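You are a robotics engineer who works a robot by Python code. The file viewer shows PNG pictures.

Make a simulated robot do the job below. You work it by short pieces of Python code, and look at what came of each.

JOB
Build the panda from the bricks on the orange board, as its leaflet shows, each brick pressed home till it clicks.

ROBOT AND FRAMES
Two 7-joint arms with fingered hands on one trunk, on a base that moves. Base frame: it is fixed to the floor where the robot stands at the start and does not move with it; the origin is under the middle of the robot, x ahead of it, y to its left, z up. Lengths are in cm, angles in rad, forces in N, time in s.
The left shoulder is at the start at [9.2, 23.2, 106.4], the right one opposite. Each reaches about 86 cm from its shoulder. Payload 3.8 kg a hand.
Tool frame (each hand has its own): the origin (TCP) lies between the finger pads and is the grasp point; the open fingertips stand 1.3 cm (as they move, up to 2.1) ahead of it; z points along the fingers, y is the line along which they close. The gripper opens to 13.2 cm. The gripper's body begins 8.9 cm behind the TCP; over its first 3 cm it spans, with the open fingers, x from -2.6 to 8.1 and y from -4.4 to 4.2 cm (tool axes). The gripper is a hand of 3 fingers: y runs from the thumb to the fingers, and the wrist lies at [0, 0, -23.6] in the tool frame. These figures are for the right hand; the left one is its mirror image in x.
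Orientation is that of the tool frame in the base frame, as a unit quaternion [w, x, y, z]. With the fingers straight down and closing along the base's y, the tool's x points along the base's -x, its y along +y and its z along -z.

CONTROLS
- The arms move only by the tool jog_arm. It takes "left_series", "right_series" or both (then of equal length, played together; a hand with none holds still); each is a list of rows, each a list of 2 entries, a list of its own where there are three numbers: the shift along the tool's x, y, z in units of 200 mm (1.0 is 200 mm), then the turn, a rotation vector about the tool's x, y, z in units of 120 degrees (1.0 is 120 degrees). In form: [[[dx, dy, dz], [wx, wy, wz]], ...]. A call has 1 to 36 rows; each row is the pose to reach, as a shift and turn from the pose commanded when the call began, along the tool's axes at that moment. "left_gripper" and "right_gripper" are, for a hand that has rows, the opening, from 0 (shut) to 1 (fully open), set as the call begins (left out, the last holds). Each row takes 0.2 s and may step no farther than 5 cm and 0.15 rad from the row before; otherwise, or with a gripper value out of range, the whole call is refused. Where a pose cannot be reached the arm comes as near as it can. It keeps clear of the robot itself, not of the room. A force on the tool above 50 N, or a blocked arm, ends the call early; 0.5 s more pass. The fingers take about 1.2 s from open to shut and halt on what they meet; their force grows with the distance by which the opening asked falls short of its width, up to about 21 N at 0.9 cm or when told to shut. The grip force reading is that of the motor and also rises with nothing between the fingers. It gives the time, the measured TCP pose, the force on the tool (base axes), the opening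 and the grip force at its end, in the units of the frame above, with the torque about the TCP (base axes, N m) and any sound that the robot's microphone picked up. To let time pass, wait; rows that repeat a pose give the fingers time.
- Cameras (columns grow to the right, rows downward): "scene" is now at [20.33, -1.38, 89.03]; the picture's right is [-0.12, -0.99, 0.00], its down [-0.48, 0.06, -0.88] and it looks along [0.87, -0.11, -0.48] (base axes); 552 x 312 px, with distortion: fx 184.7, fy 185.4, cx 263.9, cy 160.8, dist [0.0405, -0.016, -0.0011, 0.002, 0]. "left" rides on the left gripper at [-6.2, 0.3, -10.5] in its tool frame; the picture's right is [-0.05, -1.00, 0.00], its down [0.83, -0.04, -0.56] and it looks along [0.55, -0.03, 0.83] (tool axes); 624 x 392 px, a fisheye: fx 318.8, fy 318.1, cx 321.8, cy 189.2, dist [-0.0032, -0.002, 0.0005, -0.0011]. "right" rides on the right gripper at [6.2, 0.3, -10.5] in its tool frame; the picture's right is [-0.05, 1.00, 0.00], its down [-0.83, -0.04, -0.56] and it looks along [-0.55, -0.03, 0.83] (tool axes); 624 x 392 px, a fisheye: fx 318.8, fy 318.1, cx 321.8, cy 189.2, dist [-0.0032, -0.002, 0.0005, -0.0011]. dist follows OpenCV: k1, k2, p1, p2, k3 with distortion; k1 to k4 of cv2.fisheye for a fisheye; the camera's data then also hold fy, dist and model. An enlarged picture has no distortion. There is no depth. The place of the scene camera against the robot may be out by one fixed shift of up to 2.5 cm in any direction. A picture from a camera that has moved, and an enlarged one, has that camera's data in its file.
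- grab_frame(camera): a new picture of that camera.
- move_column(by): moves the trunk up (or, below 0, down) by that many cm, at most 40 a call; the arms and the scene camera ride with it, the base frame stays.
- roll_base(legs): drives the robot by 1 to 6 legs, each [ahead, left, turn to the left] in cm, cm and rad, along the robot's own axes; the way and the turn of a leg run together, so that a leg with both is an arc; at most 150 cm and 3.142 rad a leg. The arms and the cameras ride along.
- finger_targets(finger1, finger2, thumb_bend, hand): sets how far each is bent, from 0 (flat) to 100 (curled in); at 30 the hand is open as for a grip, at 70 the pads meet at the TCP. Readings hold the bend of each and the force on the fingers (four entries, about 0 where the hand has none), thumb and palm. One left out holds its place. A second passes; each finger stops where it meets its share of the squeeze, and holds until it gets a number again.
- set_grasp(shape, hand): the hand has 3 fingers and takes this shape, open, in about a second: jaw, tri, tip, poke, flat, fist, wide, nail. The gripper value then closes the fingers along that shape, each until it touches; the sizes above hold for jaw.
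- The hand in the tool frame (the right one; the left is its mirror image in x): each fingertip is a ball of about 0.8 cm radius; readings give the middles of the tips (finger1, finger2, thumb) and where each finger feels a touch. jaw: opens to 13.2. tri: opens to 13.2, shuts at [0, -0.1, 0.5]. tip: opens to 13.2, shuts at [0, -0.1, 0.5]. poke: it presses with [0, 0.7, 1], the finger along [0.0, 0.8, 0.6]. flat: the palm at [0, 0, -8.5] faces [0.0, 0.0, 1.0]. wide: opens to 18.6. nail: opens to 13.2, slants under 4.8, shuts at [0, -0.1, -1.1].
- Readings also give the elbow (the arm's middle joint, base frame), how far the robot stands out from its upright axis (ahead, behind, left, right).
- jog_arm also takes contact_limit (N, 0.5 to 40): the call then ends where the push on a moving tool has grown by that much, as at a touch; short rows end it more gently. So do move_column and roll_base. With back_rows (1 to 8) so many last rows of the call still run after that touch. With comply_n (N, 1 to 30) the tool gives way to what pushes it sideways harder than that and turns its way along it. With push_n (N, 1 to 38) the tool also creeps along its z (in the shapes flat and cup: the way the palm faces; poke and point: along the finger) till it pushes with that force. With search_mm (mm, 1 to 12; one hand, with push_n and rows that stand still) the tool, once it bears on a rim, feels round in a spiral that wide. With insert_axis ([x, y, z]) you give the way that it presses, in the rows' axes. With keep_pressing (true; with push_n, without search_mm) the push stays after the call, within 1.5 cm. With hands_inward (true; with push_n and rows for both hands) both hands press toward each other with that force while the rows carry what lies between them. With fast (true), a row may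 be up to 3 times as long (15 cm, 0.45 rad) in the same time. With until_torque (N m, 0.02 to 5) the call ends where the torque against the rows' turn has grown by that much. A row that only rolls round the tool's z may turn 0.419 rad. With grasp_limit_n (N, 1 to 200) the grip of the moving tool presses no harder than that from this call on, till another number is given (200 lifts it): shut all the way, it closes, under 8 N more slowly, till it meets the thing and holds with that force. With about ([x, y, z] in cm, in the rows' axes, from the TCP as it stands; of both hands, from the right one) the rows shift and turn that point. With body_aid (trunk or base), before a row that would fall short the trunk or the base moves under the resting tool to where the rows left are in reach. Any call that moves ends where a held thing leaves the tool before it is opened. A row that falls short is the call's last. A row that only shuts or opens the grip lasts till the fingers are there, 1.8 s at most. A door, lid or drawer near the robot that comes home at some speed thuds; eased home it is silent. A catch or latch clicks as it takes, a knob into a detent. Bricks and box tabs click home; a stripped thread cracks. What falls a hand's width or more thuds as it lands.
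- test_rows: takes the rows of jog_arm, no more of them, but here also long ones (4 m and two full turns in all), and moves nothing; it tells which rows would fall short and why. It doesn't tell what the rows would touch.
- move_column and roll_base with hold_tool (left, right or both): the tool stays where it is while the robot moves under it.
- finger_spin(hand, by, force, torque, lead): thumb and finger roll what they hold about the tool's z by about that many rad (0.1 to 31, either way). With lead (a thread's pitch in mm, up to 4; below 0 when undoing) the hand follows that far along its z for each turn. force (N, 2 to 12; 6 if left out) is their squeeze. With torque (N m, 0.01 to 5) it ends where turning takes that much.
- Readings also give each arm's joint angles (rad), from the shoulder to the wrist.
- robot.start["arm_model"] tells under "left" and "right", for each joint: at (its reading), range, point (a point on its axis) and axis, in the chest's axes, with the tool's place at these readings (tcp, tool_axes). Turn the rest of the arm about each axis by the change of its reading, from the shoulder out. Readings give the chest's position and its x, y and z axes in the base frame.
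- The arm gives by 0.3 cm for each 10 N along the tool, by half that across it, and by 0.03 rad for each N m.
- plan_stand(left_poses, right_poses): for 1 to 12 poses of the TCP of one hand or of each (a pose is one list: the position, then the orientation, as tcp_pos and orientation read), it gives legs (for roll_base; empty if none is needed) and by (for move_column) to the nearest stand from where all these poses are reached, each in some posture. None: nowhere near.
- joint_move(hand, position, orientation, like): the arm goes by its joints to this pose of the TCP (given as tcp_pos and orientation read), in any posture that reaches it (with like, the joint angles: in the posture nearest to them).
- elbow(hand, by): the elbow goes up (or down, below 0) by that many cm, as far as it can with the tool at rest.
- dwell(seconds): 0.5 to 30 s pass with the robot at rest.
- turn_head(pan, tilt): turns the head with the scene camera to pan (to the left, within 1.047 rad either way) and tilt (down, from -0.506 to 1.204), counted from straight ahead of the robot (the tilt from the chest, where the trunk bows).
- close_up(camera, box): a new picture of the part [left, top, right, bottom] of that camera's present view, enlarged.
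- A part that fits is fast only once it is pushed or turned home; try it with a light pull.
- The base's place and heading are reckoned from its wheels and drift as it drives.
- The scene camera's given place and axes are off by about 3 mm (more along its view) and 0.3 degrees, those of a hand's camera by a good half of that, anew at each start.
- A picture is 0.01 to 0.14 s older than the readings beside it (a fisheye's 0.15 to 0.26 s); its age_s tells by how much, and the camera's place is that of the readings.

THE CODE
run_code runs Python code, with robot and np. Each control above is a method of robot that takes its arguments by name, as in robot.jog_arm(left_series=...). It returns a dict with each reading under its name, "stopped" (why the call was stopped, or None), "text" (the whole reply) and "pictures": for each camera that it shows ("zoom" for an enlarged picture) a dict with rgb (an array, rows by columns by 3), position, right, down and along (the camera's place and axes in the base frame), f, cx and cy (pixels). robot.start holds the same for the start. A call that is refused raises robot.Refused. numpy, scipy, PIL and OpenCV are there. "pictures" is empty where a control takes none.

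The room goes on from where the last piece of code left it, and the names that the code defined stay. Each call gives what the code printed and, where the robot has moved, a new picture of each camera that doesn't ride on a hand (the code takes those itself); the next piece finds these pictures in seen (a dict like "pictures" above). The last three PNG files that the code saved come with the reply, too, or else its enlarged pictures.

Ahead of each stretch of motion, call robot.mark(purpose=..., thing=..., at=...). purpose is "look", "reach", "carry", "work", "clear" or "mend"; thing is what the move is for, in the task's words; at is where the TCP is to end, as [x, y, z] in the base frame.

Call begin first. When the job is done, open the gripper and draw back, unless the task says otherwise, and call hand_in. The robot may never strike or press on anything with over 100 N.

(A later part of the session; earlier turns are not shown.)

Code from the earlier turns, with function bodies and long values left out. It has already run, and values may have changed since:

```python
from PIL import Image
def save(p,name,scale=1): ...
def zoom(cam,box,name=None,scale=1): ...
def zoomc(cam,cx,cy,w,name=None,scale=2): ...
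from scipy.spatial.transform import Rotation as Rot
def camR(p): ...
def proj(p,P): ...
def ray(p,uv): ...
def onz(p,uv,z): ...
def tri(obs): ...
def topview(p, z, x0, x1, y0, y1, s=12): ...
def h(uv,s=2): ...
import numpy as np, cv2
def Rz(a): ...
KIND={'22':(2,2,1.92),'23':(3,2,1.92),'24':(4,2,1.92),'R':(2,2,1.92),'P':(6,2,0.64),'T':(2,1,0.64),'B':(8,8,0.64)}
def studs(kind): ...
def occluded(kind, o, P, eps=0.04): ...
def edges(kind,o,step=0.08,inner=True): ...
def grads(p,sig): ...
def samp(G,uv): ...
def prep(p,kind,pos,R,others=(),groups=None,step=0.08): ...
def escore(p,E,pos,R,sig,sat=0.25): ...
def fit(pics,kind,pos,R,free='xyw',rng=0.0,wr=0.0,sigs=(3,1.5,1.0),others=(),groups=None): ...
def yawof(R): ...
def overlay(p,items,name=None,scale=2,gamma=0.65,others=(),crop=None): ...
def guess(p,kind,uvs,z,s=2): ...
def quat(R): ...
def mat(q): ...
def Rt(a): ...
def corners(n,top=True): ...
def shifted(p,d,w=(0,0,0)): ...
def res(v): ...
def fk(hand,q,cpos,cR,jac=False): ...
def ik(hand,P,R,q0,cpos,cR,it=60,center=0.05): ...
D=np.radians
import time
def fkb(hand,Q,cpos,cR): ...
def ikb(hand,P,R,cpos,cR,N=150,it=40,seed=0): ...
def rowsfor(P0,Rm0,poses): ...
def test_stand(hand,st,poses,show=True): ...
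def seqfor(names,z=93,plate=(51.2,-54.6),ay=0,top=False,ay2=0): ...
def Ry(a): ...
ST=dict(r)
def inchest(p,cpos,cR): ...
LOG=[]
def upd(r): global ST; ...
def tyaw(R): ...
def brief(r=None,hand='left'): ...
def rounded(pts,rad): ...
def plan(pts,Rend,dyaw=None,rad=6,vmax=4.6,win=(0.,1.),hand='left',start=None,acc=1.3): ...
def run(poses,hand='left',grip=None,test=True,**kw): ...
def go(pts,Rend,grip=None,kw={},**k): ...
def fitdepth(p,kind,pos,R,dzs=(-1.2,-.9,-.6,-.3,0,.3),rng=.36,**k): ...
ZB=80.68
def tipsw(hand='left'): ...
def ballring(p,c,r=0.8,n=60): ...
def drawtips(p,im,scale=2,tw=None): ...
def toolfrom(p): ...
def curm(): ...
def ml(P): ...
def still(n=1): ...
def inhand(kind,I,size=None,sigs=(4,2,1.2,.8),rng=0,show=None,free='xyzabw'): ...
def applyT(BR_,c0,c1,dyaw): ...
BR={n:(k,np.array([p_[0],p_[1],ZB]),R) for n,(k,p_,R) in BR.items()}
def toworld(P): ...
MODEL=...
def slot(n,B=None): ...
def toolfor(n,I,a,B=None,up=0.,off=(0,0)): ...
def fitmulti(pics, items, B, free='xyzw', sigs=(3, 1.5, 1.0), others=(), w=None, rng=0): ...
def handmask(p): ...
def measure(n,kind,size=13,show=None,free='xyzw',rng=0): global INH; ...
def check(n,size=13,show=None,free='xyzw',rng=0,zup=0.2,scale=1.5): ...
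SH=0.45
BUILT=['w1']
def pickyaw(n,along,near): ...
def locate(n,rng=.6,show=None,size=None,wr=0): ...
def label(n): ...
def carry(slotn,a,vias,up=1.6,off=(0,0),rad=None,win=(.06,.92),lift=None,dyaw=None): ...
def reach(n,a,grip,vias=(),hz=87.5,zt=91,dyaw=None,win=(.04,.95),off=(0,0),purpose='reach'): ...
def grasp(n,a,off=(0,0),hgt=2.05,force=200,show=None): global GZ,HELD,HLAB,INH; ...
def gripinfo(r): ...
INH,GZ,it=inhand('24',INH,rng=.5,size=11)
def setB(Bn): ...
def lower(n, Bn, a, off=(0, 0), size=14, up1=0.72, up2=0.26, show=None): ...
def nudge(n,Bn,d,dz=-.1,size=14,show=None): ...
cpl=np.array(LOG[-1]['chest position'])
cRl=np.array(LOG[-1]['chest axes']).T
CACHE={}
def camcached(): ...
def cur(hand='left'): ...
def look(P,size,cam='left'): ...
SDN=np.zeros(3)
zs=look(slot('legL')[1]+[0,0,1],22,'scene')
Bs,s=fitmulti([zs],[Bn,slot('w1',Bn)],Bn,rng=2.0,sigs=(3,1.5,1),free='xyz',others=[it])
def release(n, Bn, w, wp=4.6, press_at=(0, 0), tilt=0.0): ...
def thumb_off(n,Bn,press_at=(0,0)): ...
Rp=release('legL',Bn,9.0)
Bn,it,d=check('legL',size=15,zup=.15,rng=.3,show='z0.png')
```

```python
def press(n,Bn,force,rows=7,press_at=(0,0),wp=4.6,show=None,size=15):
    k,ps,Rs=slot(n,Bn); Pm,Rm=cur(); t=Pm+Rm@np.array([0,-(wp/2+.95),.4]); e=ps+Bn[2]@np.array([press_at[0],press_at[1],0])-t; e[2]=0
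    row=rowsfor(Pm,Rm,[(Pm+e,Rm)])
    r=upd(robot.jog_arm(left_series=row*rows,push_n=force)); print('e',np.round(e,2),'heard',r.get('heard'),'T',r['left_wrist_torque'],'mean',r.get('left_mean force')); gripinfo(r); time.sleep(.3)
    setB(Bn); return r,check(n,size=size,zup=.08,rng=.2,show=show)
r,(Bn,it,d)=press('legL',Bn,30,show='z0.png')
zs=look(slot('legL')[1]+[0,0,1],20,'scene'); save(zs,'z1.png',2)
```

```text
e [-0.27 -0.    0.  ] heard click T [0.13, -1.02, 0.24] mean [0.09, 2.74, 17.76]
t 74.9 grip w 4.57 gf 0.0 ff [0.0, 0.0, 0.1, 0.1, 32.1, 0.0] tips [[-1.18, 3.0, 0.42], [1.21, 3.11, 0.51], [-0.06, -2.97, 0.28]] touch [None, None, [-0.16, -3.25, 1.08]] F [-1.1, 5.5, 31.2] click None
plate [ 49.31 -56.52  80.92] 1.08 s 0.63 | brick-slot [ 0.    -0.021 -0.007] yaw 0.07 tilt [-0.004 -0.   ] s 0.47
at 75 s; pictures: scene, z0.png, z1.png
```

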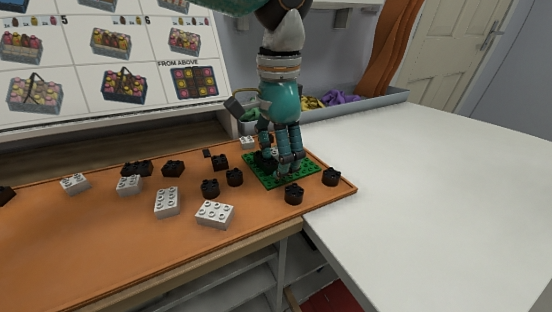

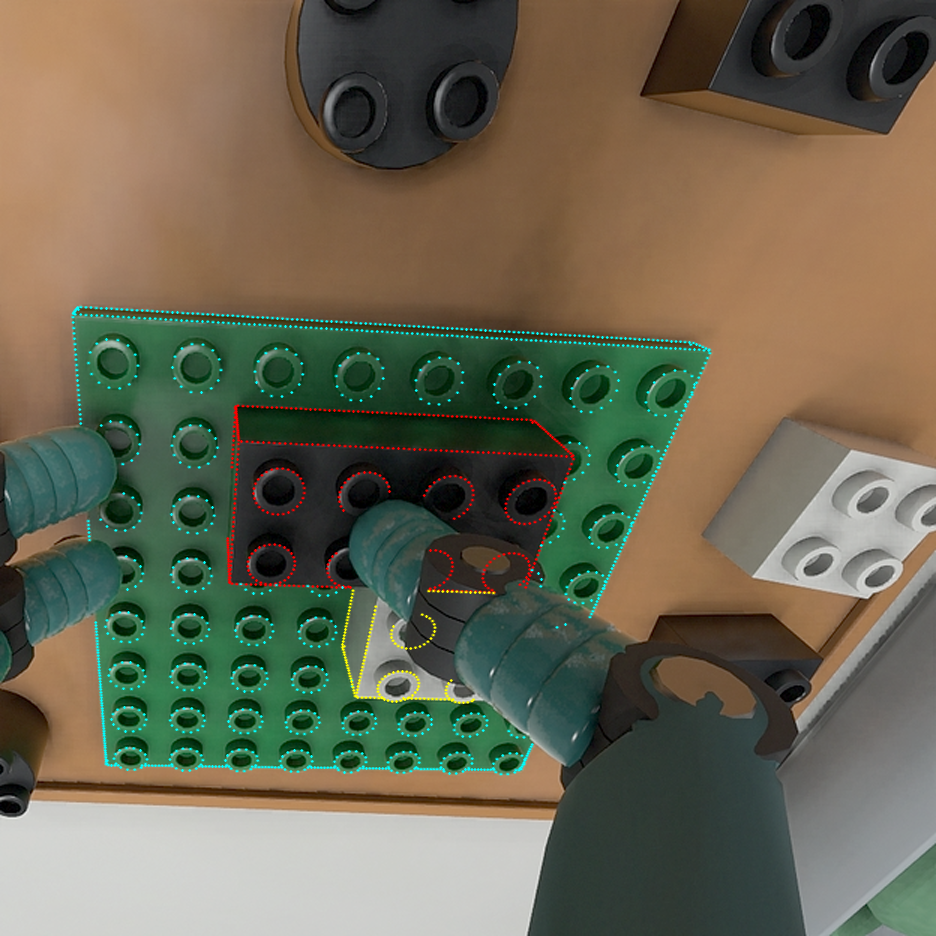

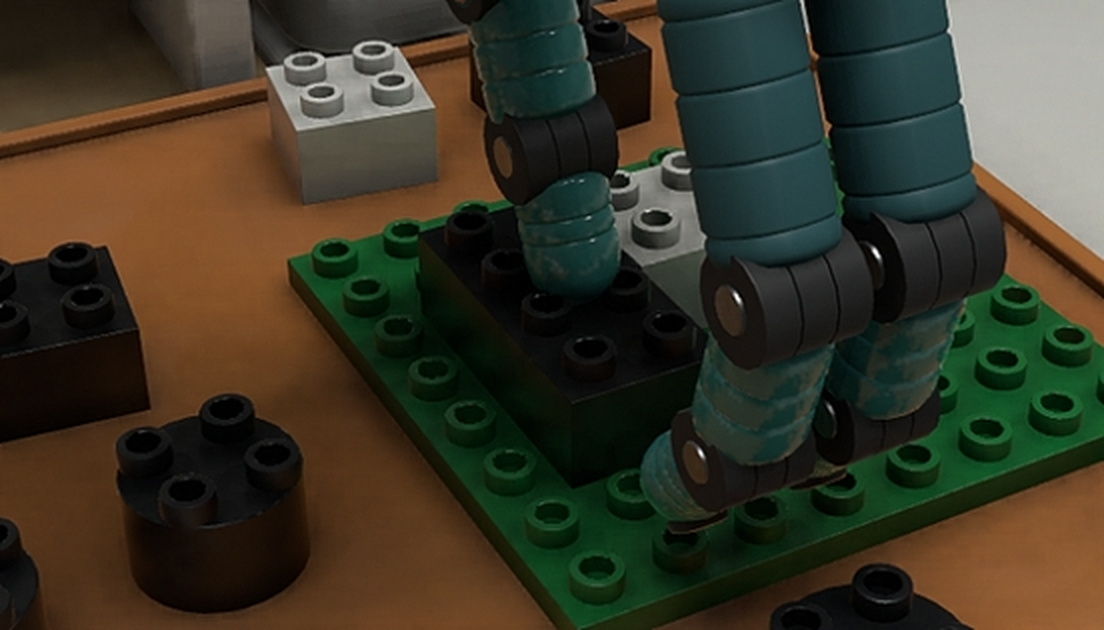

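```python
BUILT.append('legL'); setB(Bn); RCMD=Rp
def cmdpose():
    Pm,Rm=cur(); F=np.array(ST['left_contact_force'])
    if np.linalg.norm(F)<3: return Pm,Rm
    return Pm-F*[.015,.015,.03],RCMD
def run(poses,hand='left',grip=None,test=True,start=None,**kw):
    global RCMD
    P0,Rs=start or cur(hand); n=len(poses); k=int(np.ceil(n/36)); r=None
    for c in np.array_split(np.arange(n),k):
        rows=rowsfor(P0,Rs,[poses[i] for i in c]); a={hand+'_series':rows}
        if test:
            t=robot.test_rows(**a)
            if 'every row is in reach' not in t['text']: print('NOT RUN',t['text']); return None
        if grip is not None: a[hand+'_gripper']=float(grip); grip=None
        r=upd(robot.jog_arm(**a,**kw)); P0,Rs=poses[c[-1]]; RCMD=Rs
        if r.get('heard'): print('HEARD',r['heard'])
        if r['stopped']: print('STOPPED',r['stopped']); break
    return r
def short(r): print('t',r['time_s'],'P',r['left_tcp_pos'],'q',np.round(r['left_joint angles'],2).tolist(),'F',r['left_contact_force'],'w',r['left_width'],'gf',r['left_grip_force'])
def go(pts,Rend,grip=None,kw={},start=None,**k):
    poses=plan(pts,Rend,start=start,**k); r=run(poses,grip=grip,start=start,**kw)
    if r: short(r)
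    return r
def reach(n,a,w,vias=(),hz=87.3,zt=90,dyaw=None,off=(0,0),purpose='reach',Rend=None,clear=3.6):
    k,pos,R=BR[n]; st=cmdpose(); Pm=st[0]; robot.mark(purpose=purpose,thing=label(n),at=ml(pos+[0,0,2]))
    pos=pos+[off[0],off[1],0]; z0=max(zt,Pm[2]+clear+1.5)
    pts=[[Pm[0],Pm[1],z0]]+[[v[0],v[1],v[2] if len(v)>2 else (z0+zt)/2+1] for v in vias]+[[pos[0],pos[1],zt if vias else (zt+z0)/2],[pos[0],pos[1],hz]]
    Ltot=rounded([Pm]+pts,2)[1][-1]
    return go(pts,Rt(a) if Rend is None else Rend,dyaw=dyaw,grip=w/13.2,rad=[z0-Pm[2]-2.6]+[25]*len(vias)+[4],win=(2.8/Ltot,1-1./Ltot),start=st,acc=1.2)
def grasp(n,a,wd,off=(0,0),hgt=2.0,show=None,sq=1.9,Rg=None):
    global INH,HELD,HLAB,GZ
    k,pos,R=BR[n]; Rg=Rt(a) if Rg is None else Rg; G=pos+[0,0,hgt]+Rt(a)@np.array([off[0],off[1],0]); HLAB=label(n)
    robot.mark(purpose='reach',thing=HLAB,at=ml(G))
    r=run(plan([G+[0,0,2.4],G],Rg,rad=1.5,vmax=2.4,acc=1.,win=(0,.5)))
    if r is None or r['stopped']: return False
    if np.linalg.norm(r['left_contact_force'])>3: short(r); print('touch before closing'); return False
    r=upd(robot.jog_arm(left_series=still(2),left_gripper=(wd-sq)/13.2)); gripinfo(r)
    time.sleep(.3); INH=(Rg.T@(pos-G),Rg.T@R); INH,GZ,it=inhand(k,INH,rng=.36); HELD=k
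    if show: Image.fromarray(overlay(GZ,[it],scale=1.2)).save(show)
    return r['left_grip_force']>6
a=pickyaw('K24b',True,39)
r=reach('K24b',a,8.0,[(53,-12)])
if r and not r['stopped']:
    s=locate('K24b',rng=.8)
    if s>.45: ok=grasp('K24b',pickyaw('K24b',True,39),6.36,sq=2.0,show='z0.png'); print(ok)
```

```text
t 79.6 P [55.56, 19.39, 86.64] q [1.2, 2.1, -1.9, 1.54, -0.98, 0.86, -0.92] F [-0.2, 0.4, 0.3] w 8.28 gf 0.0
K24b [55.23 18.25 80.66] moved [-0.63 -0.87 -0.02] yaw 129.5 s 0.65
t 82.3 grip w 5.24 gf 20.7 ff [0.0, 0.0, 0.0, 0.0, 0.0, 0.0] tips [[-1.22, 3.47, 0.51], [1.26, 3.53, 0.43], [-0.02, -3.36, 0.42]] touch None F [-1.3, 1.9, 2.5] None None
in tool [-0.132 -0.026  2.183] axis [-0.0057  0.0026] yaw 90.07 s 0.58
True
at 82 s; pictures: scene, z0.png
```

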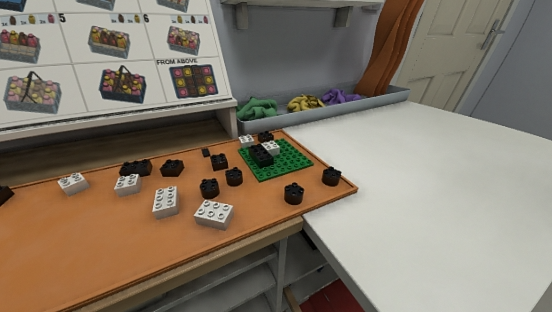

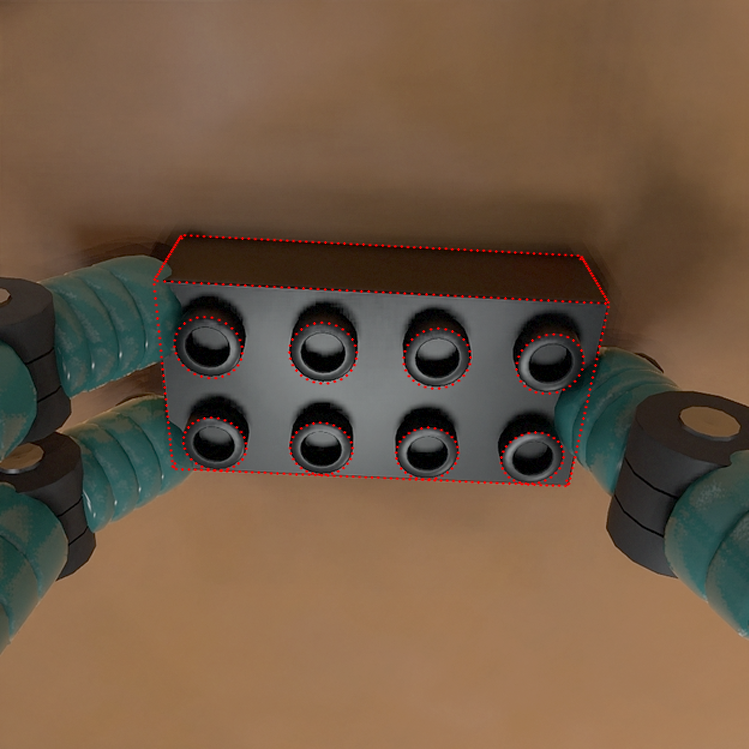

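```python
del BR['K24b']
SDN=np.zeros(3); zs=look(np.array([49,-54,80.5]),34,'scene')
its=[BR[n] for n in('K22b','Rb','Ra','Rc','Rd','T')]; ref=('B',np.array([48,-50,ZB]),np.eye(3))
best=None
for d0 in ([.9,-1.1,-.9],[1.2,-.8,-1.],[.6,-1.4,-.8]):
    its2=[(k,p_+d0,R) for k,p_,R in its]; Bs,s=fitmulti([zs],its2,('B',ref[1]+d0,np.eye(3)),rng=.8,sigs=(3,1.5,1),free='xyz')
    if best is None or s>best[1]: best=(Bs[1]-ref[1],s)
print(best); SDN=-best[0]
def sceneplate(rng=2.0,show=None,size=26):
    B=BR['B']; top=max([MODEL[m][3] for m in BUILT])+2
    zs=handmask(look(B[1]+[0,0,top/2],size+top*1.2,'scene')); best=None
    for w in (-.1,-.05,0,.05,.1):
        B2=('B',B[1],Rz(w)@B[2]); items=[B2]+[slot(m,B2) for m in BUILT]
        a=fitmulti([zs],items,B2,rng=rng,sigs=(3,),free='xyw')
        if best is None or a[1]>best[1]: best=a
        if rng<1 and w==0: pass
    B2=best[0]; Bs,s=fitmulti([zs],[B2]+[slot(m,B2) for m in BUILT],B2,sigs=(2,1),free='xyw')
    print('plate by head camera',np.round(Bs[1],2),round(np.degrees(yawof(Bs[2])),2),'moved',np.round(Bs[1]-B[1],2),'s',round(s,2))
    if show: Image.fromarray(overlay(zs,[Bs]+[slot(m,Bs) for m in BUILT],scale=2)).save(show)
    return Bs,s
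t0=time.time(); Bs,s=sceneplate(show='z0.png'); print(time.time()-t0)
```

```text
(array([ 1.11599967, -1.02866339, -1.44674146]), np.float64(0.6039748952311222))
plate by head camera [ 51.86 -56.38  80.68] -0.48 moved [2.55 0.14 0.  ] s 0.62
56.692251205444336
at 82 s; pictures: z0.png
```

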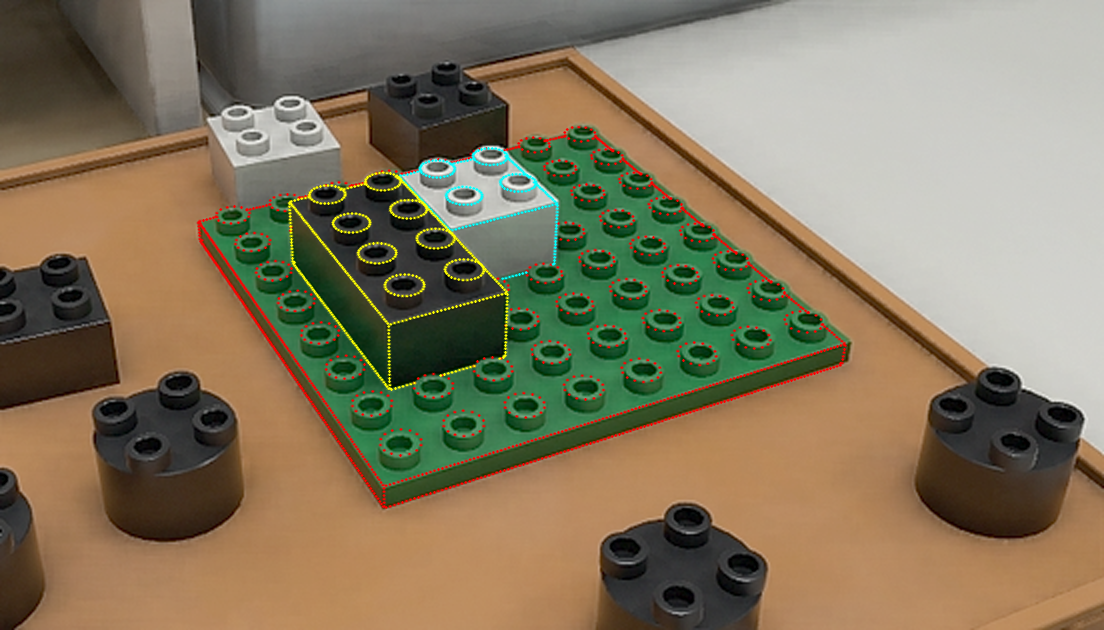

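```python
setB(Bs)
def carry(slotn,a,vias,up=1.0,off=(0,0),lift=None,dyaw=None,via_z=None):
    Pt,Rtg=toolfor(slotn,INH,D(a),up=up,off=off); Pm,Rm=cur()
    top=ZB+.64+max([MODEL[m][3]+KIND[MODEL[m][0]][2] for m in BUILT])+SH
    zt=max(top+INH[0][2]+1.8,Pt[2]+2,88) if lift is None else lift
    robot.mark(purpose='carry',thing=HLAB,at=ml(Pt-[0,0,up]))
    far=np.linalg.norm((Pt-Pm)[:2])>25
    z0=min(zt,90) if far else zt+.5
    pts=[[Pm[0],Pm[1],max(z0,88.5)]]+[[v[0],v[1],zt+1.5] for v in vias]+[[Pt[0],Pt[1],zt+.5],Pt]
    Ltot=rounded([Pm]+pts,2)[1][-1]
    r=go(pts,Rtg,rad=[3 if not far else 4]+[25]*len(vias)+[2.0],win=(3/Ltot,1-3./Ltot),dyaw=dyaw,acc=.9); time.sleep(.3); return r
r=carry('legR',90,[(53,-12)],up=1.0,off=(0,-.6))
gripinfo(r)
Bn,it,d=measure('legR','24',show='z0.png',rng=.4,size=15)
```

```text
t 87.5 P [52.04, -60.47, 84.97] q [1.65, 0.23, -1.45, 0.67, -1.51, 1.37, 1.31] F [0.1, 0.5, 0.2] w 5.16 gf 18.8
t 87.5 grip w 5.16 gf 18.8 ff [9.4, 9.5, 0.1, 0.0, 18.9, 0.0] tips [[-1.22, 3.47, 0.51], [1.26, 3.53, 0.43], [0.0, -3.3, 0.41]] touch [[-1.12, 3.26, 0.54], [1.22, 3.28, 0.43], [0.06, -3.15, 0.42]] F [0.1, 0.5, 0.2] None None
in tool [-0.125  0.025  2.075] axis [-0.0145  0.0157] yaw 90.05 s 0.55
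plate [ 51.61 -56.41  80.52] -0.96 s 0.61 | brick-slot [ 0.517 -0.867  1.722] yaw 0.66 tilt [-0.008  0.019]
at 88 s; pictures: scene, z0.png
```

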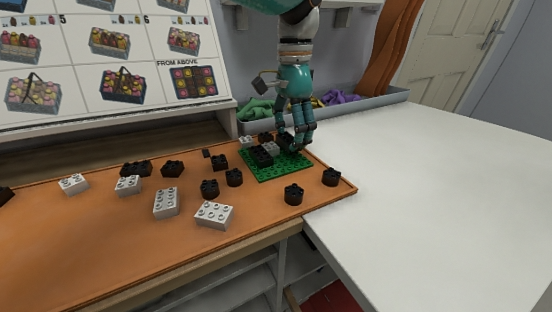

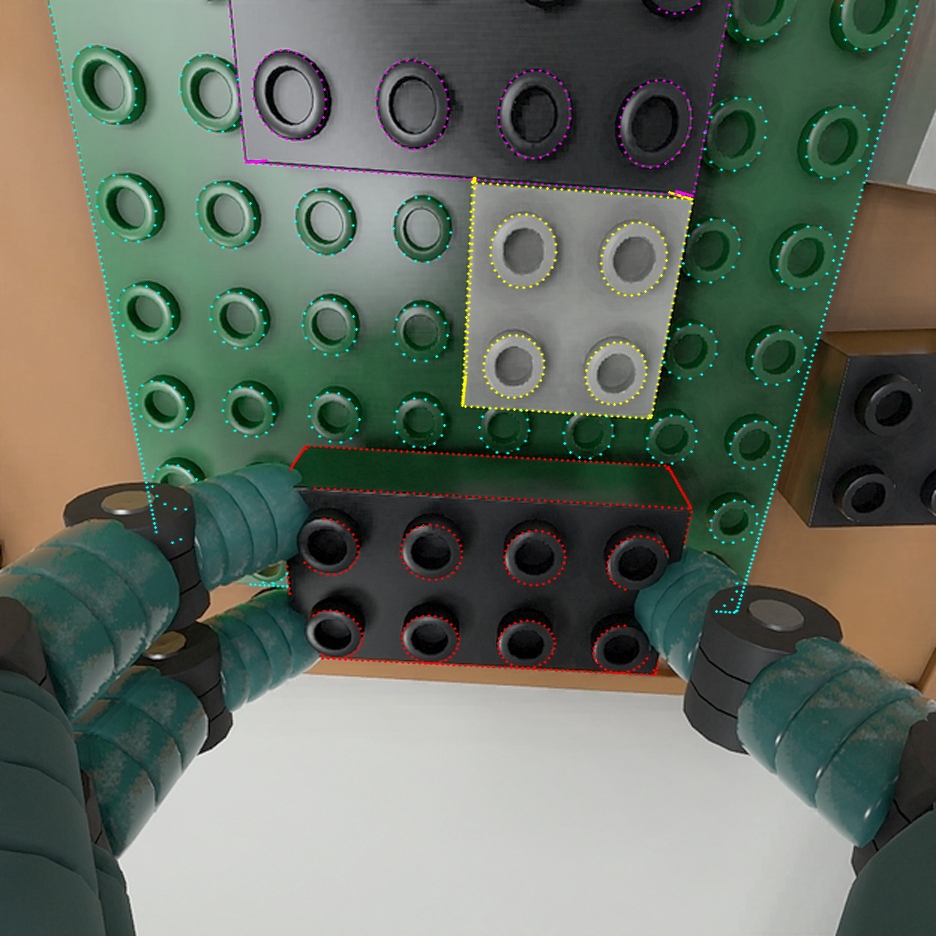

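```python
RC=cur()[1].copy()
def run(poses,hand='left',grip=None,test=True,start=None,**kw):
    global RCMD,RC
    P0,Rs=start or cur(hand); n=len(poses); k=int(np.ceil(n/36)); r=None
    for c in np.array_split(np.arange(n),k):
        rows=rowsfor(P0,Rs,[poses[i] for i in c]); a={hand+'_series':rows}
        if test:
            t=robot.test_rows(**a)
            if 'every row is in reach' not in t['text']: print('NOT RUN',t['text']); return None
        if grip is not None: a[hand+'_gripper']=float(grip); grip=None
        r=upd(robot.jog_arm(**a,**kw)); RC=RC@Rs.T@poses[c[-1]][1]; P0,Rs=poses[c[-1]]
        if r['stopped']: RC=cur()[1].copy()
        elif np.linalg.norm(r['left_contact_force'])<2.5: RC=Rot.from_rotvec(.25*Rot.from_matrix(cur()[1]@RC.T).as_rotvec()).as_matrix()@RC
        RCMD=RC
        if r.get('heard'): print('HEARD',r['heard'])
        if r['stopped']: print('STOPPED',r['stopped']); break
    return r
def cmdpose():
    Pm,Rm=cur(); F=np.array(ST['left_contact_force'])
    return (Pm if np.linalg.norm(F)<3 else Pm-F*[.015,.015,.03]),RC
Bn,it,d=lower('legR',Bn,90,off=(0,-.15),up2=.28)
```

```text
in tool [-0.133  0.028  2.07 ] axis [-0.0114  0.0144] yaw 90.06 s 0.53
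plate [ 51.61 -56.32  80.54] -1.0 s 0.6 | brick-slot [ 0.077 -0.152  0.722] yaw 0.13 tilt [-0.004 -0.006]
F [-1.6, -0.9, 3.1] [0.05, -0.07, -0.04] None None
in tool [-0.055  0.03   2.019] axis [-0.0236  0.0196] yaw 90.51 s 0.51
plate [ 51.5  -56.3   80.87] -1.57 s 0.6 | brick-slot [ 0.002 -0.002  0.315] yaw 0.11 tilt [0.002 0.01 ]
at 89 s; pictures: scene, 547_zoom.png, 551_zoom.png, 552_zoom.png
```

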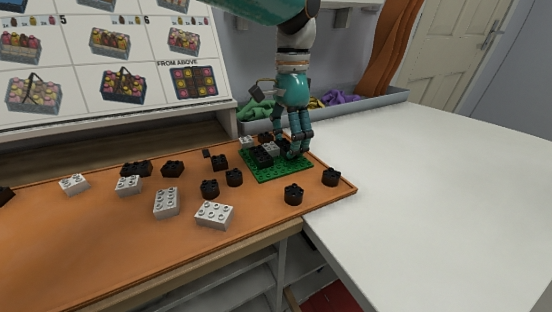

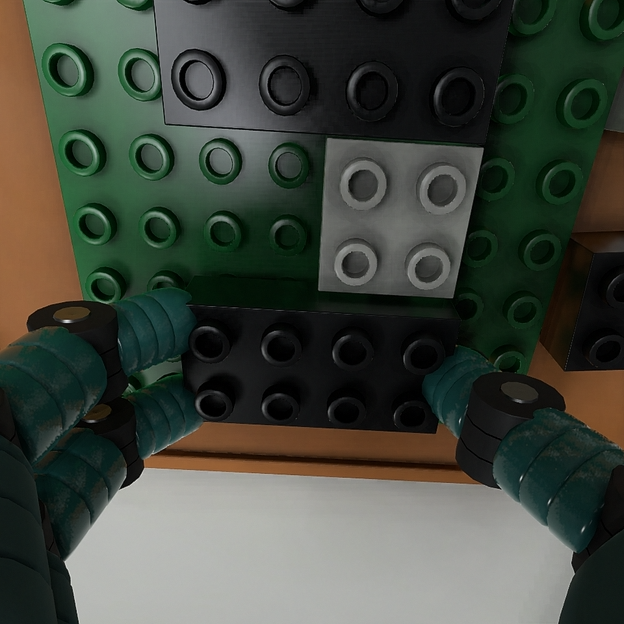

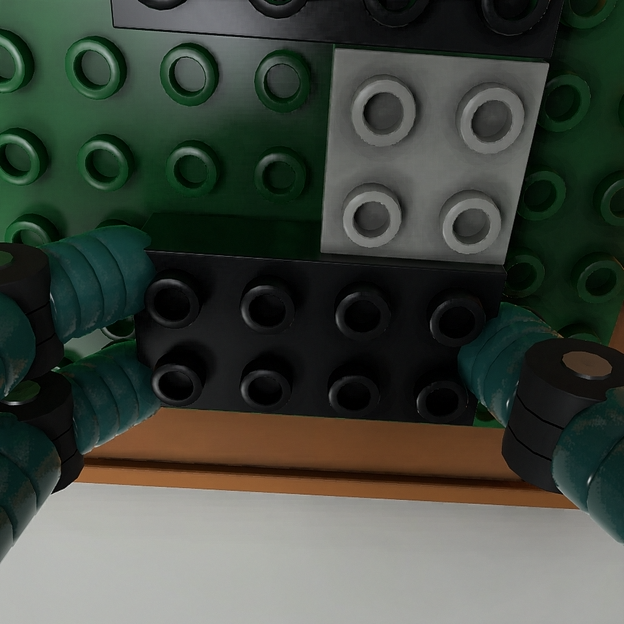

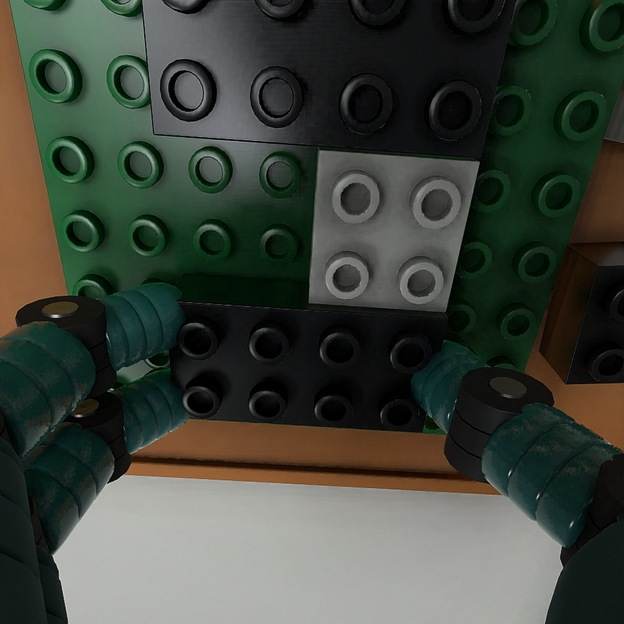

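```python
def finish(n,Bn,w,force,wp=4.8,press_at=(0,0),show='z0.png',size=15,rows=7):
    global LASTB
    setB(Bn); Rp=release(n,Bn,w,wp=wp,press_at=press_at)
    Bn,it,d=check(n,size=size,zup=.15,rng=.3,show=show); LASTB=Bn
    if max(abs(d[0]),abs(d[1]))>.1 or d[2]>.42 or np.abs(it[2][:2,2]).max()>.08: print('NOT ON THE STUDS'); setB(Bn); return False
    r,(Bn,it,d)=press(n,Bn,force,press_at=press_at,wp=wp,show=show,size=size,rows=rows); setB(Bn); LASTB=Bn
    ok='click' in str(r.get('heard')) and 'pop' not in str(r.get('heard')) and abs(d[2])<.12
    if ok and n not in BUILT: BUILT.append(n)
    print('HOME' if ok else 'NOT HOME'); return ok
ok=finish('legR',Bn,8.0,30)
```

```text
t 92.5 grip w 4.45 gf 0.0 ff [0.0, 0.0, 0.1, 0.0, 0.1, 0.0] tips [[-1.27, 3.07, 0.46], [1.2, 3.01, 0.61], [0.01, -3.0, 0.31]] touch None F [0.0, -0.7, -0.3] None None
plate [ 51.2  -56.39  80.73] -1.75 s 0.58 | brick-slot [0.008 0.005 0.315] yaw 0.31 tilt [ 0.003 -0.001] s 0.49
e [-0.44 -0.03  0.  ] heard click T [0.06, -1.05, 0.14] mean [0.12, 2.43, 18.36]
t 94.4 grip w 4.85 gf 0.1 ff [0.0, 0.1, 0.0, 0.0, 31.5, 0.0] tips [[-1.26, 3.2, 0.43], [1.19, 3.22, 0.46], [-0.05, -3.18, 0.33]] touch [None, None, [-0.02, -3.44, 1.13]] F [0.1, 5.5, 30.8] click None
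plate [ 51.42 -56.25  80.87] -1.8 s 0.59 | brick-slot [-0.     0.001  0.014] yaw 0.4 tilt [0.    0.001] s 0.48
HOME
at 94 s; pictures: scene, z0.png
```

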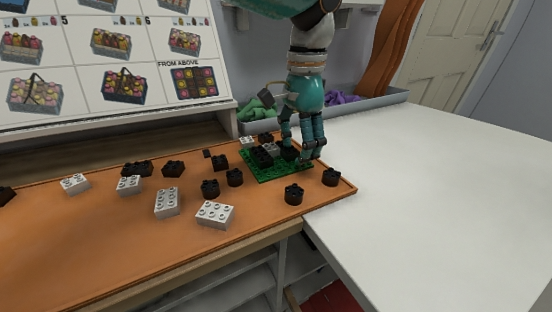

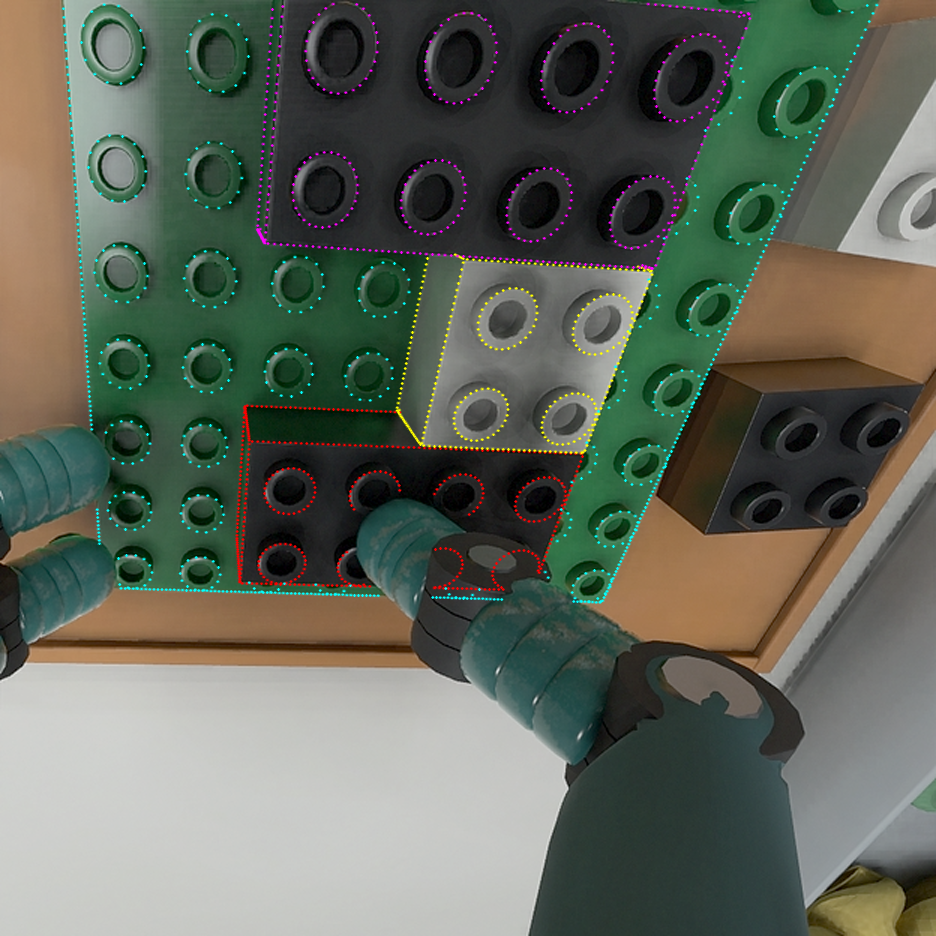

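```python
def reach(n,a,w=None,vias=(),hz=87.3,zt=90,dyaw=None,off=(0,0),purpose='reach',Rend=None,clear=3.6):
    k,pos,R=BR[n]; st=cmdpose(); Pm=st[0]; robot.mark(purpose=purpose,thing=label(n),at=ml(pos+[0,0,2]))
    pos=pos+[off[0],off[1],0]; z0=max(zt,Pm[2]+clear+1.5); far=np.linalg.norm((pos-Pm)[:2])>25
    pts=[[Pm[0],Pm[1],z0]]+[[v[0],v[1],v[2] if len(v)>2 else (z0+zt)/2+1] for v in vias]+[[pos[0],pos[1],zt if far else z0],[pos[0],pos[1],hz]]
    Ltot=rounded([Pm]+pts,2)[1][-1]
    poses=plan(pts,Rt(a) if Rend is None else Rend,dyaw=dyaw,rad=[z0-Pm[2]-2.8]+[25]*len(vias)+[4 if far else 3],win=(3./Ltot,1-1./Ltot),start=st,acc=1.2)
    if w is None: r=run(poses,start=st)
    else:
        i=min(j for j,(P,R) in enumerate(poses) if P[2]>Pm[2]+2.6)+1
        r=run(poses[:i],start=st)
        if r and not r['stopped']: r=run(poses[i:],start=poses[i-1],grip=w/13.2)
    if r: short(r)
    return r
def carry(slotn,a,vias=(),up=1.3,off=(0,0),lift=None,dyaw=None):
    Pt,Rtg=toolfor(slotn,INH,D(a),up=up,off=off); st=cmdpose(); Pm=st[0]
    top=ZB+.64+max([MODEL[m][3]+KIND[MODEL[m][0]][2] for m in BUILT])+SH
    zt=max(top+INH[0][2]+1.8,Pt[2]+2,88) if lift is None else lift
    robot.mark(purpose='carry',thing=HLAB,at=ml(Pt-[0,0,up]))
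    far=np.linalg.norm((Pt-Pm)[:2])>28
    z0=min(zt,90) if far else zt+.5
    if far and not vias and zt>91: vias=[Pt[:2]+(Pm-Pt)[:2]/np.linalg.norm((Pm-Pt)[:2])*20]
    pts=[[Pm[0],Pm[1],max(z0,88.5)]]+[[v[0],v[1],zt+1.5] for v in vias]+[[Pt[0],Pt[1],zt+.5],Pt]
    Ltot=rounded([Pm]+pts,2)[1][-1]
    r=go(pts,Rtg,rad=[3 if not far else 4]+[25]*len(vias)+[2.0],win=(3/Ltot,1-3./Ltot),dyaw=dyaw,acc=.9,start=st); time.sleep(.3); return r
def fetch(n,along,near,wd,w=None,vias=(),hgt=1.9,off=(0,0),rng=.8,dyaw=None,**k):
    r=reach(n,pickyaw(n,along,near),w,vias,dyaw=dyaw,**k)
    if r is None or r['stopped'] or r.get('heard'): return False
    s=locate(n,rng=rng,show='z1.png')
    if s<.45: return False
    return grasp(n,pickyaw(n,along,near),wd,hgt=hgt,off=off,show='z1.png')
ok=fetch('W24a',False,63,3.16); print(ok)
Bs,s=sceneplate(rng=.4)
```

```text
t 99.4 P [41.73, -2.01, 86.87] q [1.72, 2.25, -2.18, 2.46, -1.81, 1.02, 0.63] F [0.2, -0.9, -0.3] w 4.83 gf 0.2
W24a [42.01 -2.32 80.56] moved [-0.01 -0.2  -0.12] yaw -116.0 s 0.53
t 101.9 grip w 1.98 gf 20.0 ff [0.0, 0.0, 0.0, 0.0, 0.0, 0.0] tips [[-1.21, 1.88, 0.5], [1.17, 1.88, 0.51], [-0.06, -1.86, 0.44]] touch None F [-3.4, 0.7, 6.2] None None
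in tool [-0.     0.02   1.828] axis [-0.0015  0.0076] yaw -0.18 s 0.5
True
plate by head camera [ 51.65 -56.37  80.68] -1.16 moved [ 0.23 -0.12  0.  ] s 0.61
at 102 s; pictures: scene, z1.png
```

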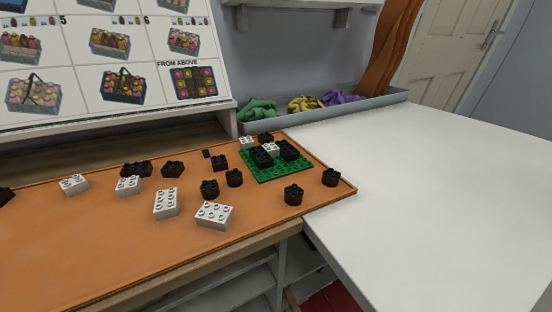

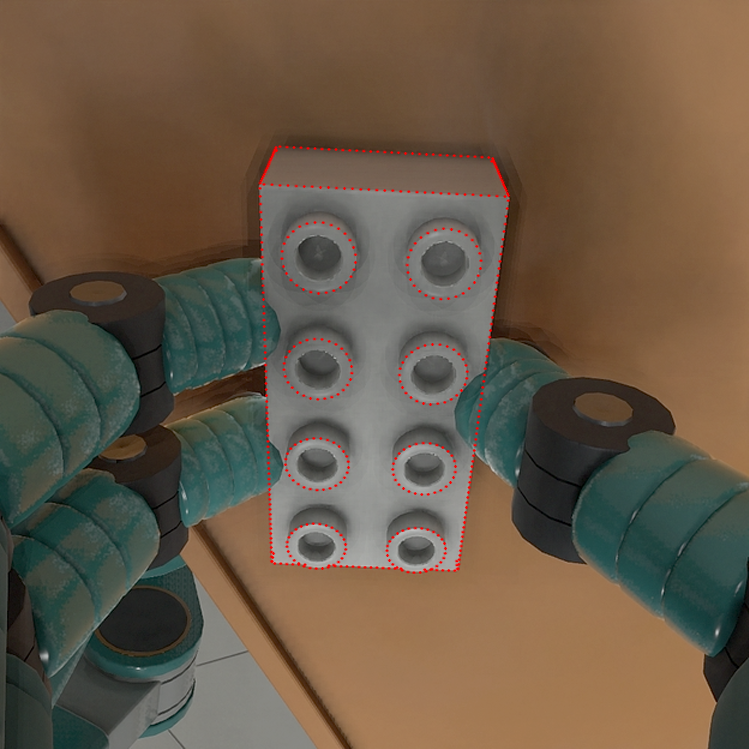

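```python
del BR['W24a']
def seat(n,a,off=(0,0),size=14,rng=.4):
    global LASTB,LASTD
    if ST['left_grip_force']<4: print('LOST'); return False
    Bn,it,d=measure(n,HELD,show='z0.png',rng=rng,size=size); LASTB=Bn
    if np.abs(d[:2]).max()>1.6: print('TOO FAR OFF'); return False
    Bn,it,d=lower(n,Bn,a,off=off,up2=.28,size=size,show='z0.png'); LASTB,LASTD=Bn,d
    for i in range(2):
        if max(abs(d[0]),abs(d[1]))<.07 and d[2]<.39: return True
        F=ST['left_contact_force'][2]
        Bn,it,d=nudge(n,Bn,d,dz=-.1 if F<3 else 0,size=size,show='z0.png'); LASTB,LASTD=Bn,d
    return max(abs(d[0]),abs(d[1]))<.07 and d[2]<.39
r=carry('belly1',90,[(49,-25)])
if r and not r['stopped'] and seat('belly1',90): ok=finish('belly1',LASTB,4.8,30)
```

```text
t 106.1 P [53.35, -56.26, 86.46] q [1.75, 0.43, -1.68, 0.97, -1.3, 1.26, 1.36] F [0.0, -0.3, 0.0] w 1.92 gf 15.9
in tool [-8.00e-03  1.00e-03  1.78e+00] axis [-0.013   0.0276] yaw -0.05 s 0.59
plate [ 51.46 -56.36  80.42] -1.64 s 0.57 | brick-slot [0.22  0.141 1.564] yaw -0.51 tilt [-0.016  0.011]
in tool [-0.009  0.003  1.784] axis [-0.0122  0.0266] yaw -0.03 s 0.58
plate [ 51.42 -56.35  80.34] -1.52 s 0.58 | brick-slot [-0.03   0.078  0.824] yaw -0.05 tilt [-0.001  0.004]
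F [0.0, 1.4, 6.3] [-0.02, 0.0, 0.01] None None
in tool [-0.003 -0.009  1.732] axis [-0.0225  0.0329] yaw -0.13 s 0.59
plate [ 51.53 -56.34  80.87] -1.51 s 0.59 | brick-slot [-0.125 -0.067  0.397] yaw 0.06 tilt [-0.005  0.004]
F [0.3, 1.6, 6.1] [-0.02, -0.03, 0.06] None None
in tool [-0.005 -0.011  1.712] axis [-0.0224  0.0319] yaw -0.14 s 0.59
plate [ 51.53 -56.34  80.89] -1.54 s 0.58 | brick-slot [-0.126 -0.067  0.396] yaw 0.09 tilt [-0.004  0.004]
F [-1.0, 1.4, 8.6] [-0.03, 0.06, 0.0] None None
in tool [-0.003  0.009  1.691] axis [-0.0217  0.033 ] yaw -0.15 s 0.59
plate [ 51.54 -56.33  80.89] -1.52 s 0.59 | brick-slot [-0.122 -0.074  0.39 ] yaw 0.06 tilt [-0.003  0.004]
at 109 s; pictures: scene, z0.png
```

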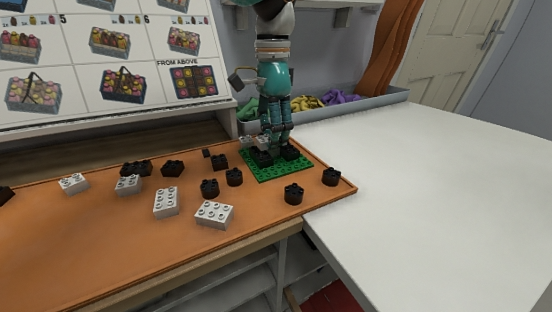

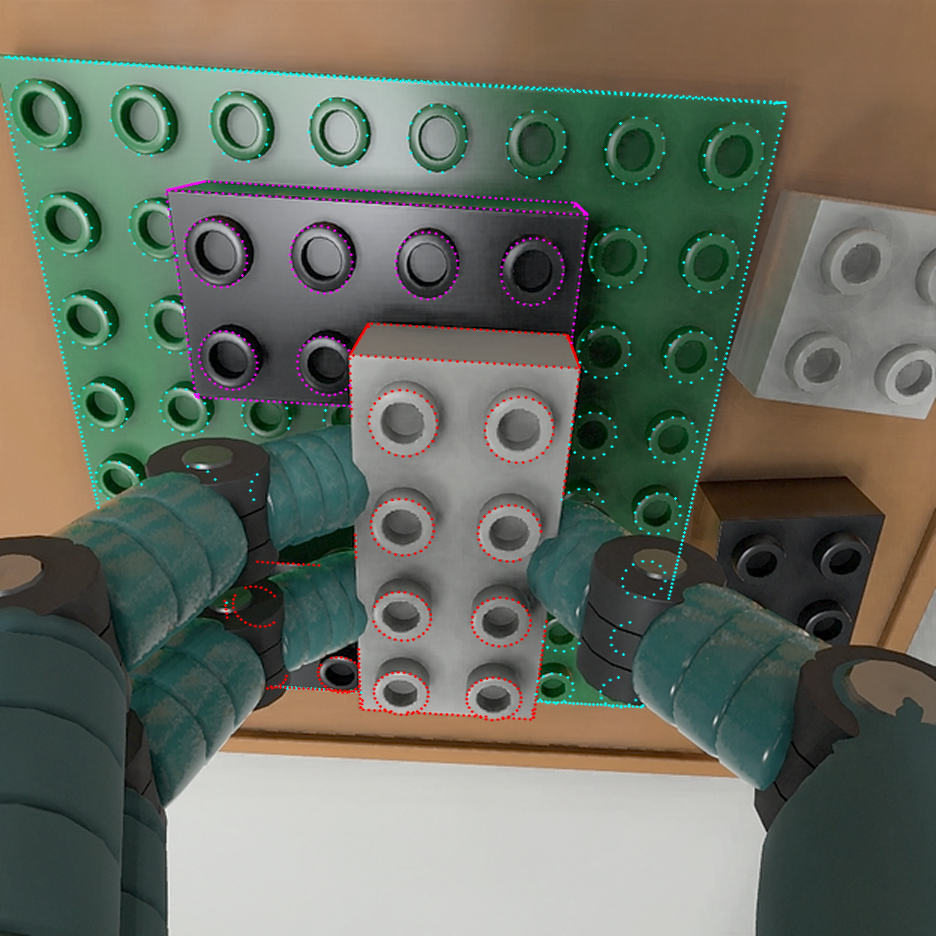

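```python
Pm,Rm=cur(); Bn=LASTB
r=run([(Pm+[0,0,.22],Rm),(Pm+[0,0,.26],Rm),(Pm+[0,0,.12],Rm)],test=False); print(r['left_contact_force']); time.sleep(.3)
Bn,it,d=measure('belly1',HELD,size=14,rng=.2,show='z0.png'); LASTB=Bn
```

```text
[-1.1, 0.1, 3.9]
in tool [0.002 0.009 1.715] axis [-0.0225  0.0323] yaw 0.04 s 0.58
plate [ 51.51 -56.23  80.66] -1.53 s 0.59 | brick-slot [-0.087 -0.074  0.394] yaw -0.19 tilt [-0.002  0.006]
at 110 s; pictures: scene, z0.png
```

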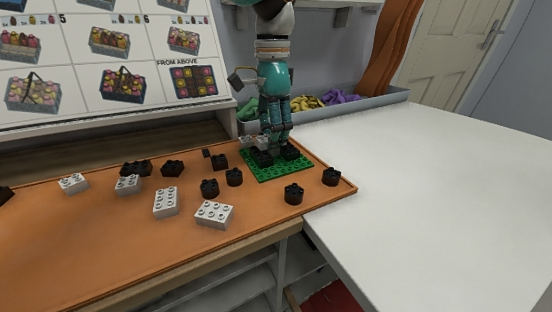

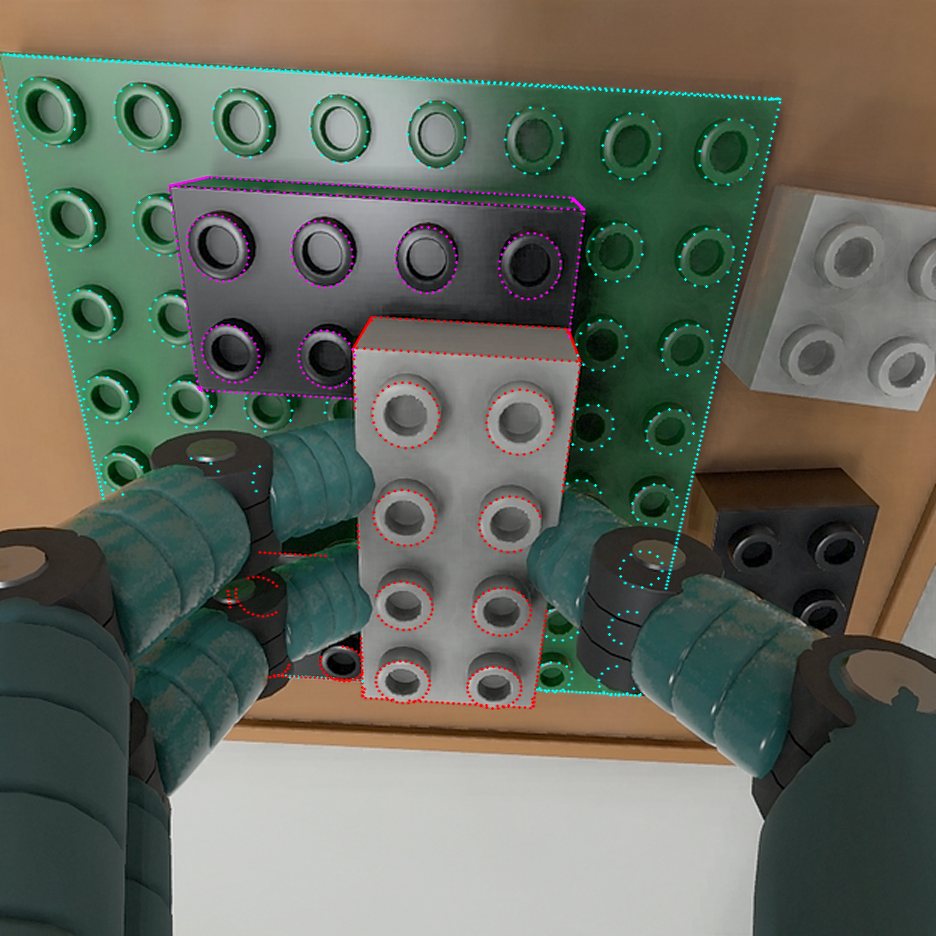

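```python
Pm,Rm=cur(); setB(Bn)
r=run([(Pm+[0,0,.27],Rm),(Pm+[0,0,.27],Rm)],test=False); print(r['left_contact_force']); time.sleep(.3)
Bn,it,d=measure('belly1',HELD,size=14,rng=.2); LASTB=Bn
zs=look(slot('belly1')[1]+[0,0,0],12,'scene'); save(zs,'z1.png',1.6)
```

```text
[-0.3, 0.3, -1.4]
in tool [0.006 0.004 1.727] axis [-0.0189  0.0272] yaw -0.02 s 0.59
plate [ 51.5  -56.26  80.8 ] -1.59 s 0.59 | brick-slot [ 0.001 -0.018  0.325] yaw -0.09 tilt [ 0.002 -0.001]
at 110 s; pictures: scene, z1.png
```

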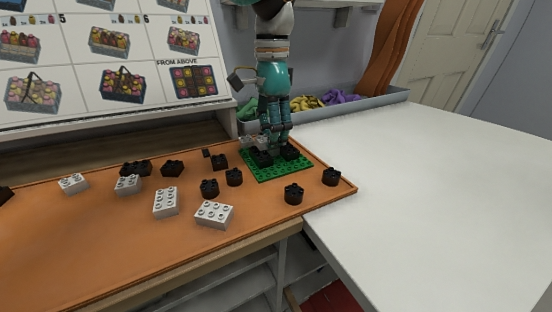

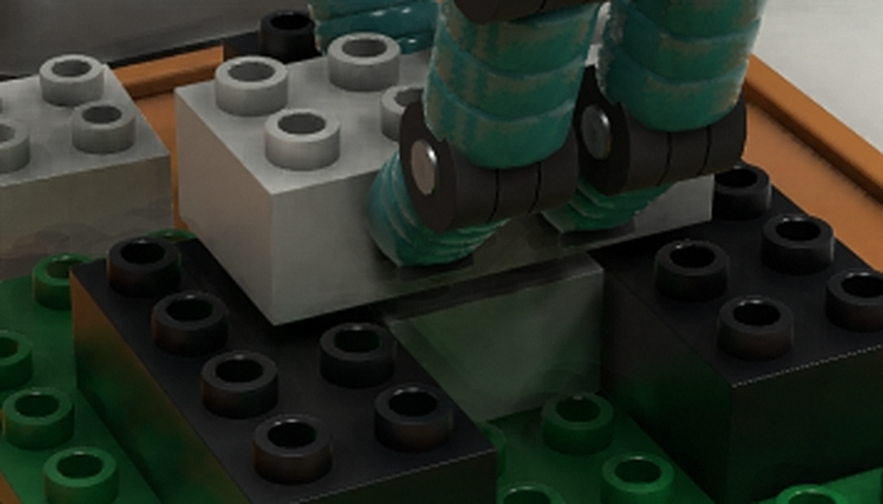

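```python
ok=finish('belly1',LASTB,4.8,30)
print({n:(np.round(v[1][:2],1).tolist(),round(np.degrees(yawof(v[2])))) for n,v in BR.items()})
```

```text
t 113.0 grip w 4.7 gf 0.0 ff [0.0, 0.0, 0.0, 0.1, 0.1, 0.1] tips [[-1.28, 3.24, 0.5], [1.25, 3.21, 0.6], [0.0, -3.27, 0.45]] touch None F [-0.3, -0.4, -0.3] None None
plate [ 51.04 -56.24  80.92] -1.73 s 0.57 | brick-slot [ 0.012 -0.02   0.33 ] yaw -0.14 tilt [ 0.002 -0.001] s 0.57
e [-0.39  0.12  0.  ] heard click T [0.09, -1.06, 0.25] mean [-0.08, 3.08, 19.09]
t 114.8 grip w 4.71 gf 0.1 ff [0.1, 0.0, 0.0, 0.1, 31.7, 0.0] tips [[-1.28, 3.24, 0.5], [1.25, 3.21, 0.6], [-0.01, -3.18, 0.34]] touch [None, None, [-0.17, -3.38, 1.31]] F [-1.1, 6.3, 31.4] click None
plate [ 51.57 -56.29  80.78] -1.68 s 0.58 | brick-slot [-0.008 -0.016  0.024] yaw -0.09 tilt [-0.001 -0.001] s 0.5
HOME
{'W23a': ([47.0, -34.0], -6), 'W23b': ([40.9, -40.3], 48), 'W22a': ([54.7, -28.0], 86), 'W22b': ([59.6, -19.1], 116), 'W22d': ([59.8, -53.1], 82), 'K23a': ([59.5, -29.0], 81), 'K22a': ([56.6, -35.5], 61), 'K22b': ([54.4, -44.5], 84), 'K22c': ([59.7, -58.4], 95), 'Ra': ([46.9, -40.9], 71), 'Rb': ([48.0, -45.8], 100), 'Rc': ([39.0, -53.3], 97), 'Rd': ([39.7, -62.1], 100), 'T': ([60.7, -42.9], -3), 'W23c': ([41.8, 28.9], -165), 'W24b': ([56.9, 27.9], 157), 'B': ([51.6, -56.3], -2), 'P': ([59.0, 5.1], -105), 'K23b': ([61.5, -6.8], -105)}
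at 115 s; pictures: scene, z0.png
```

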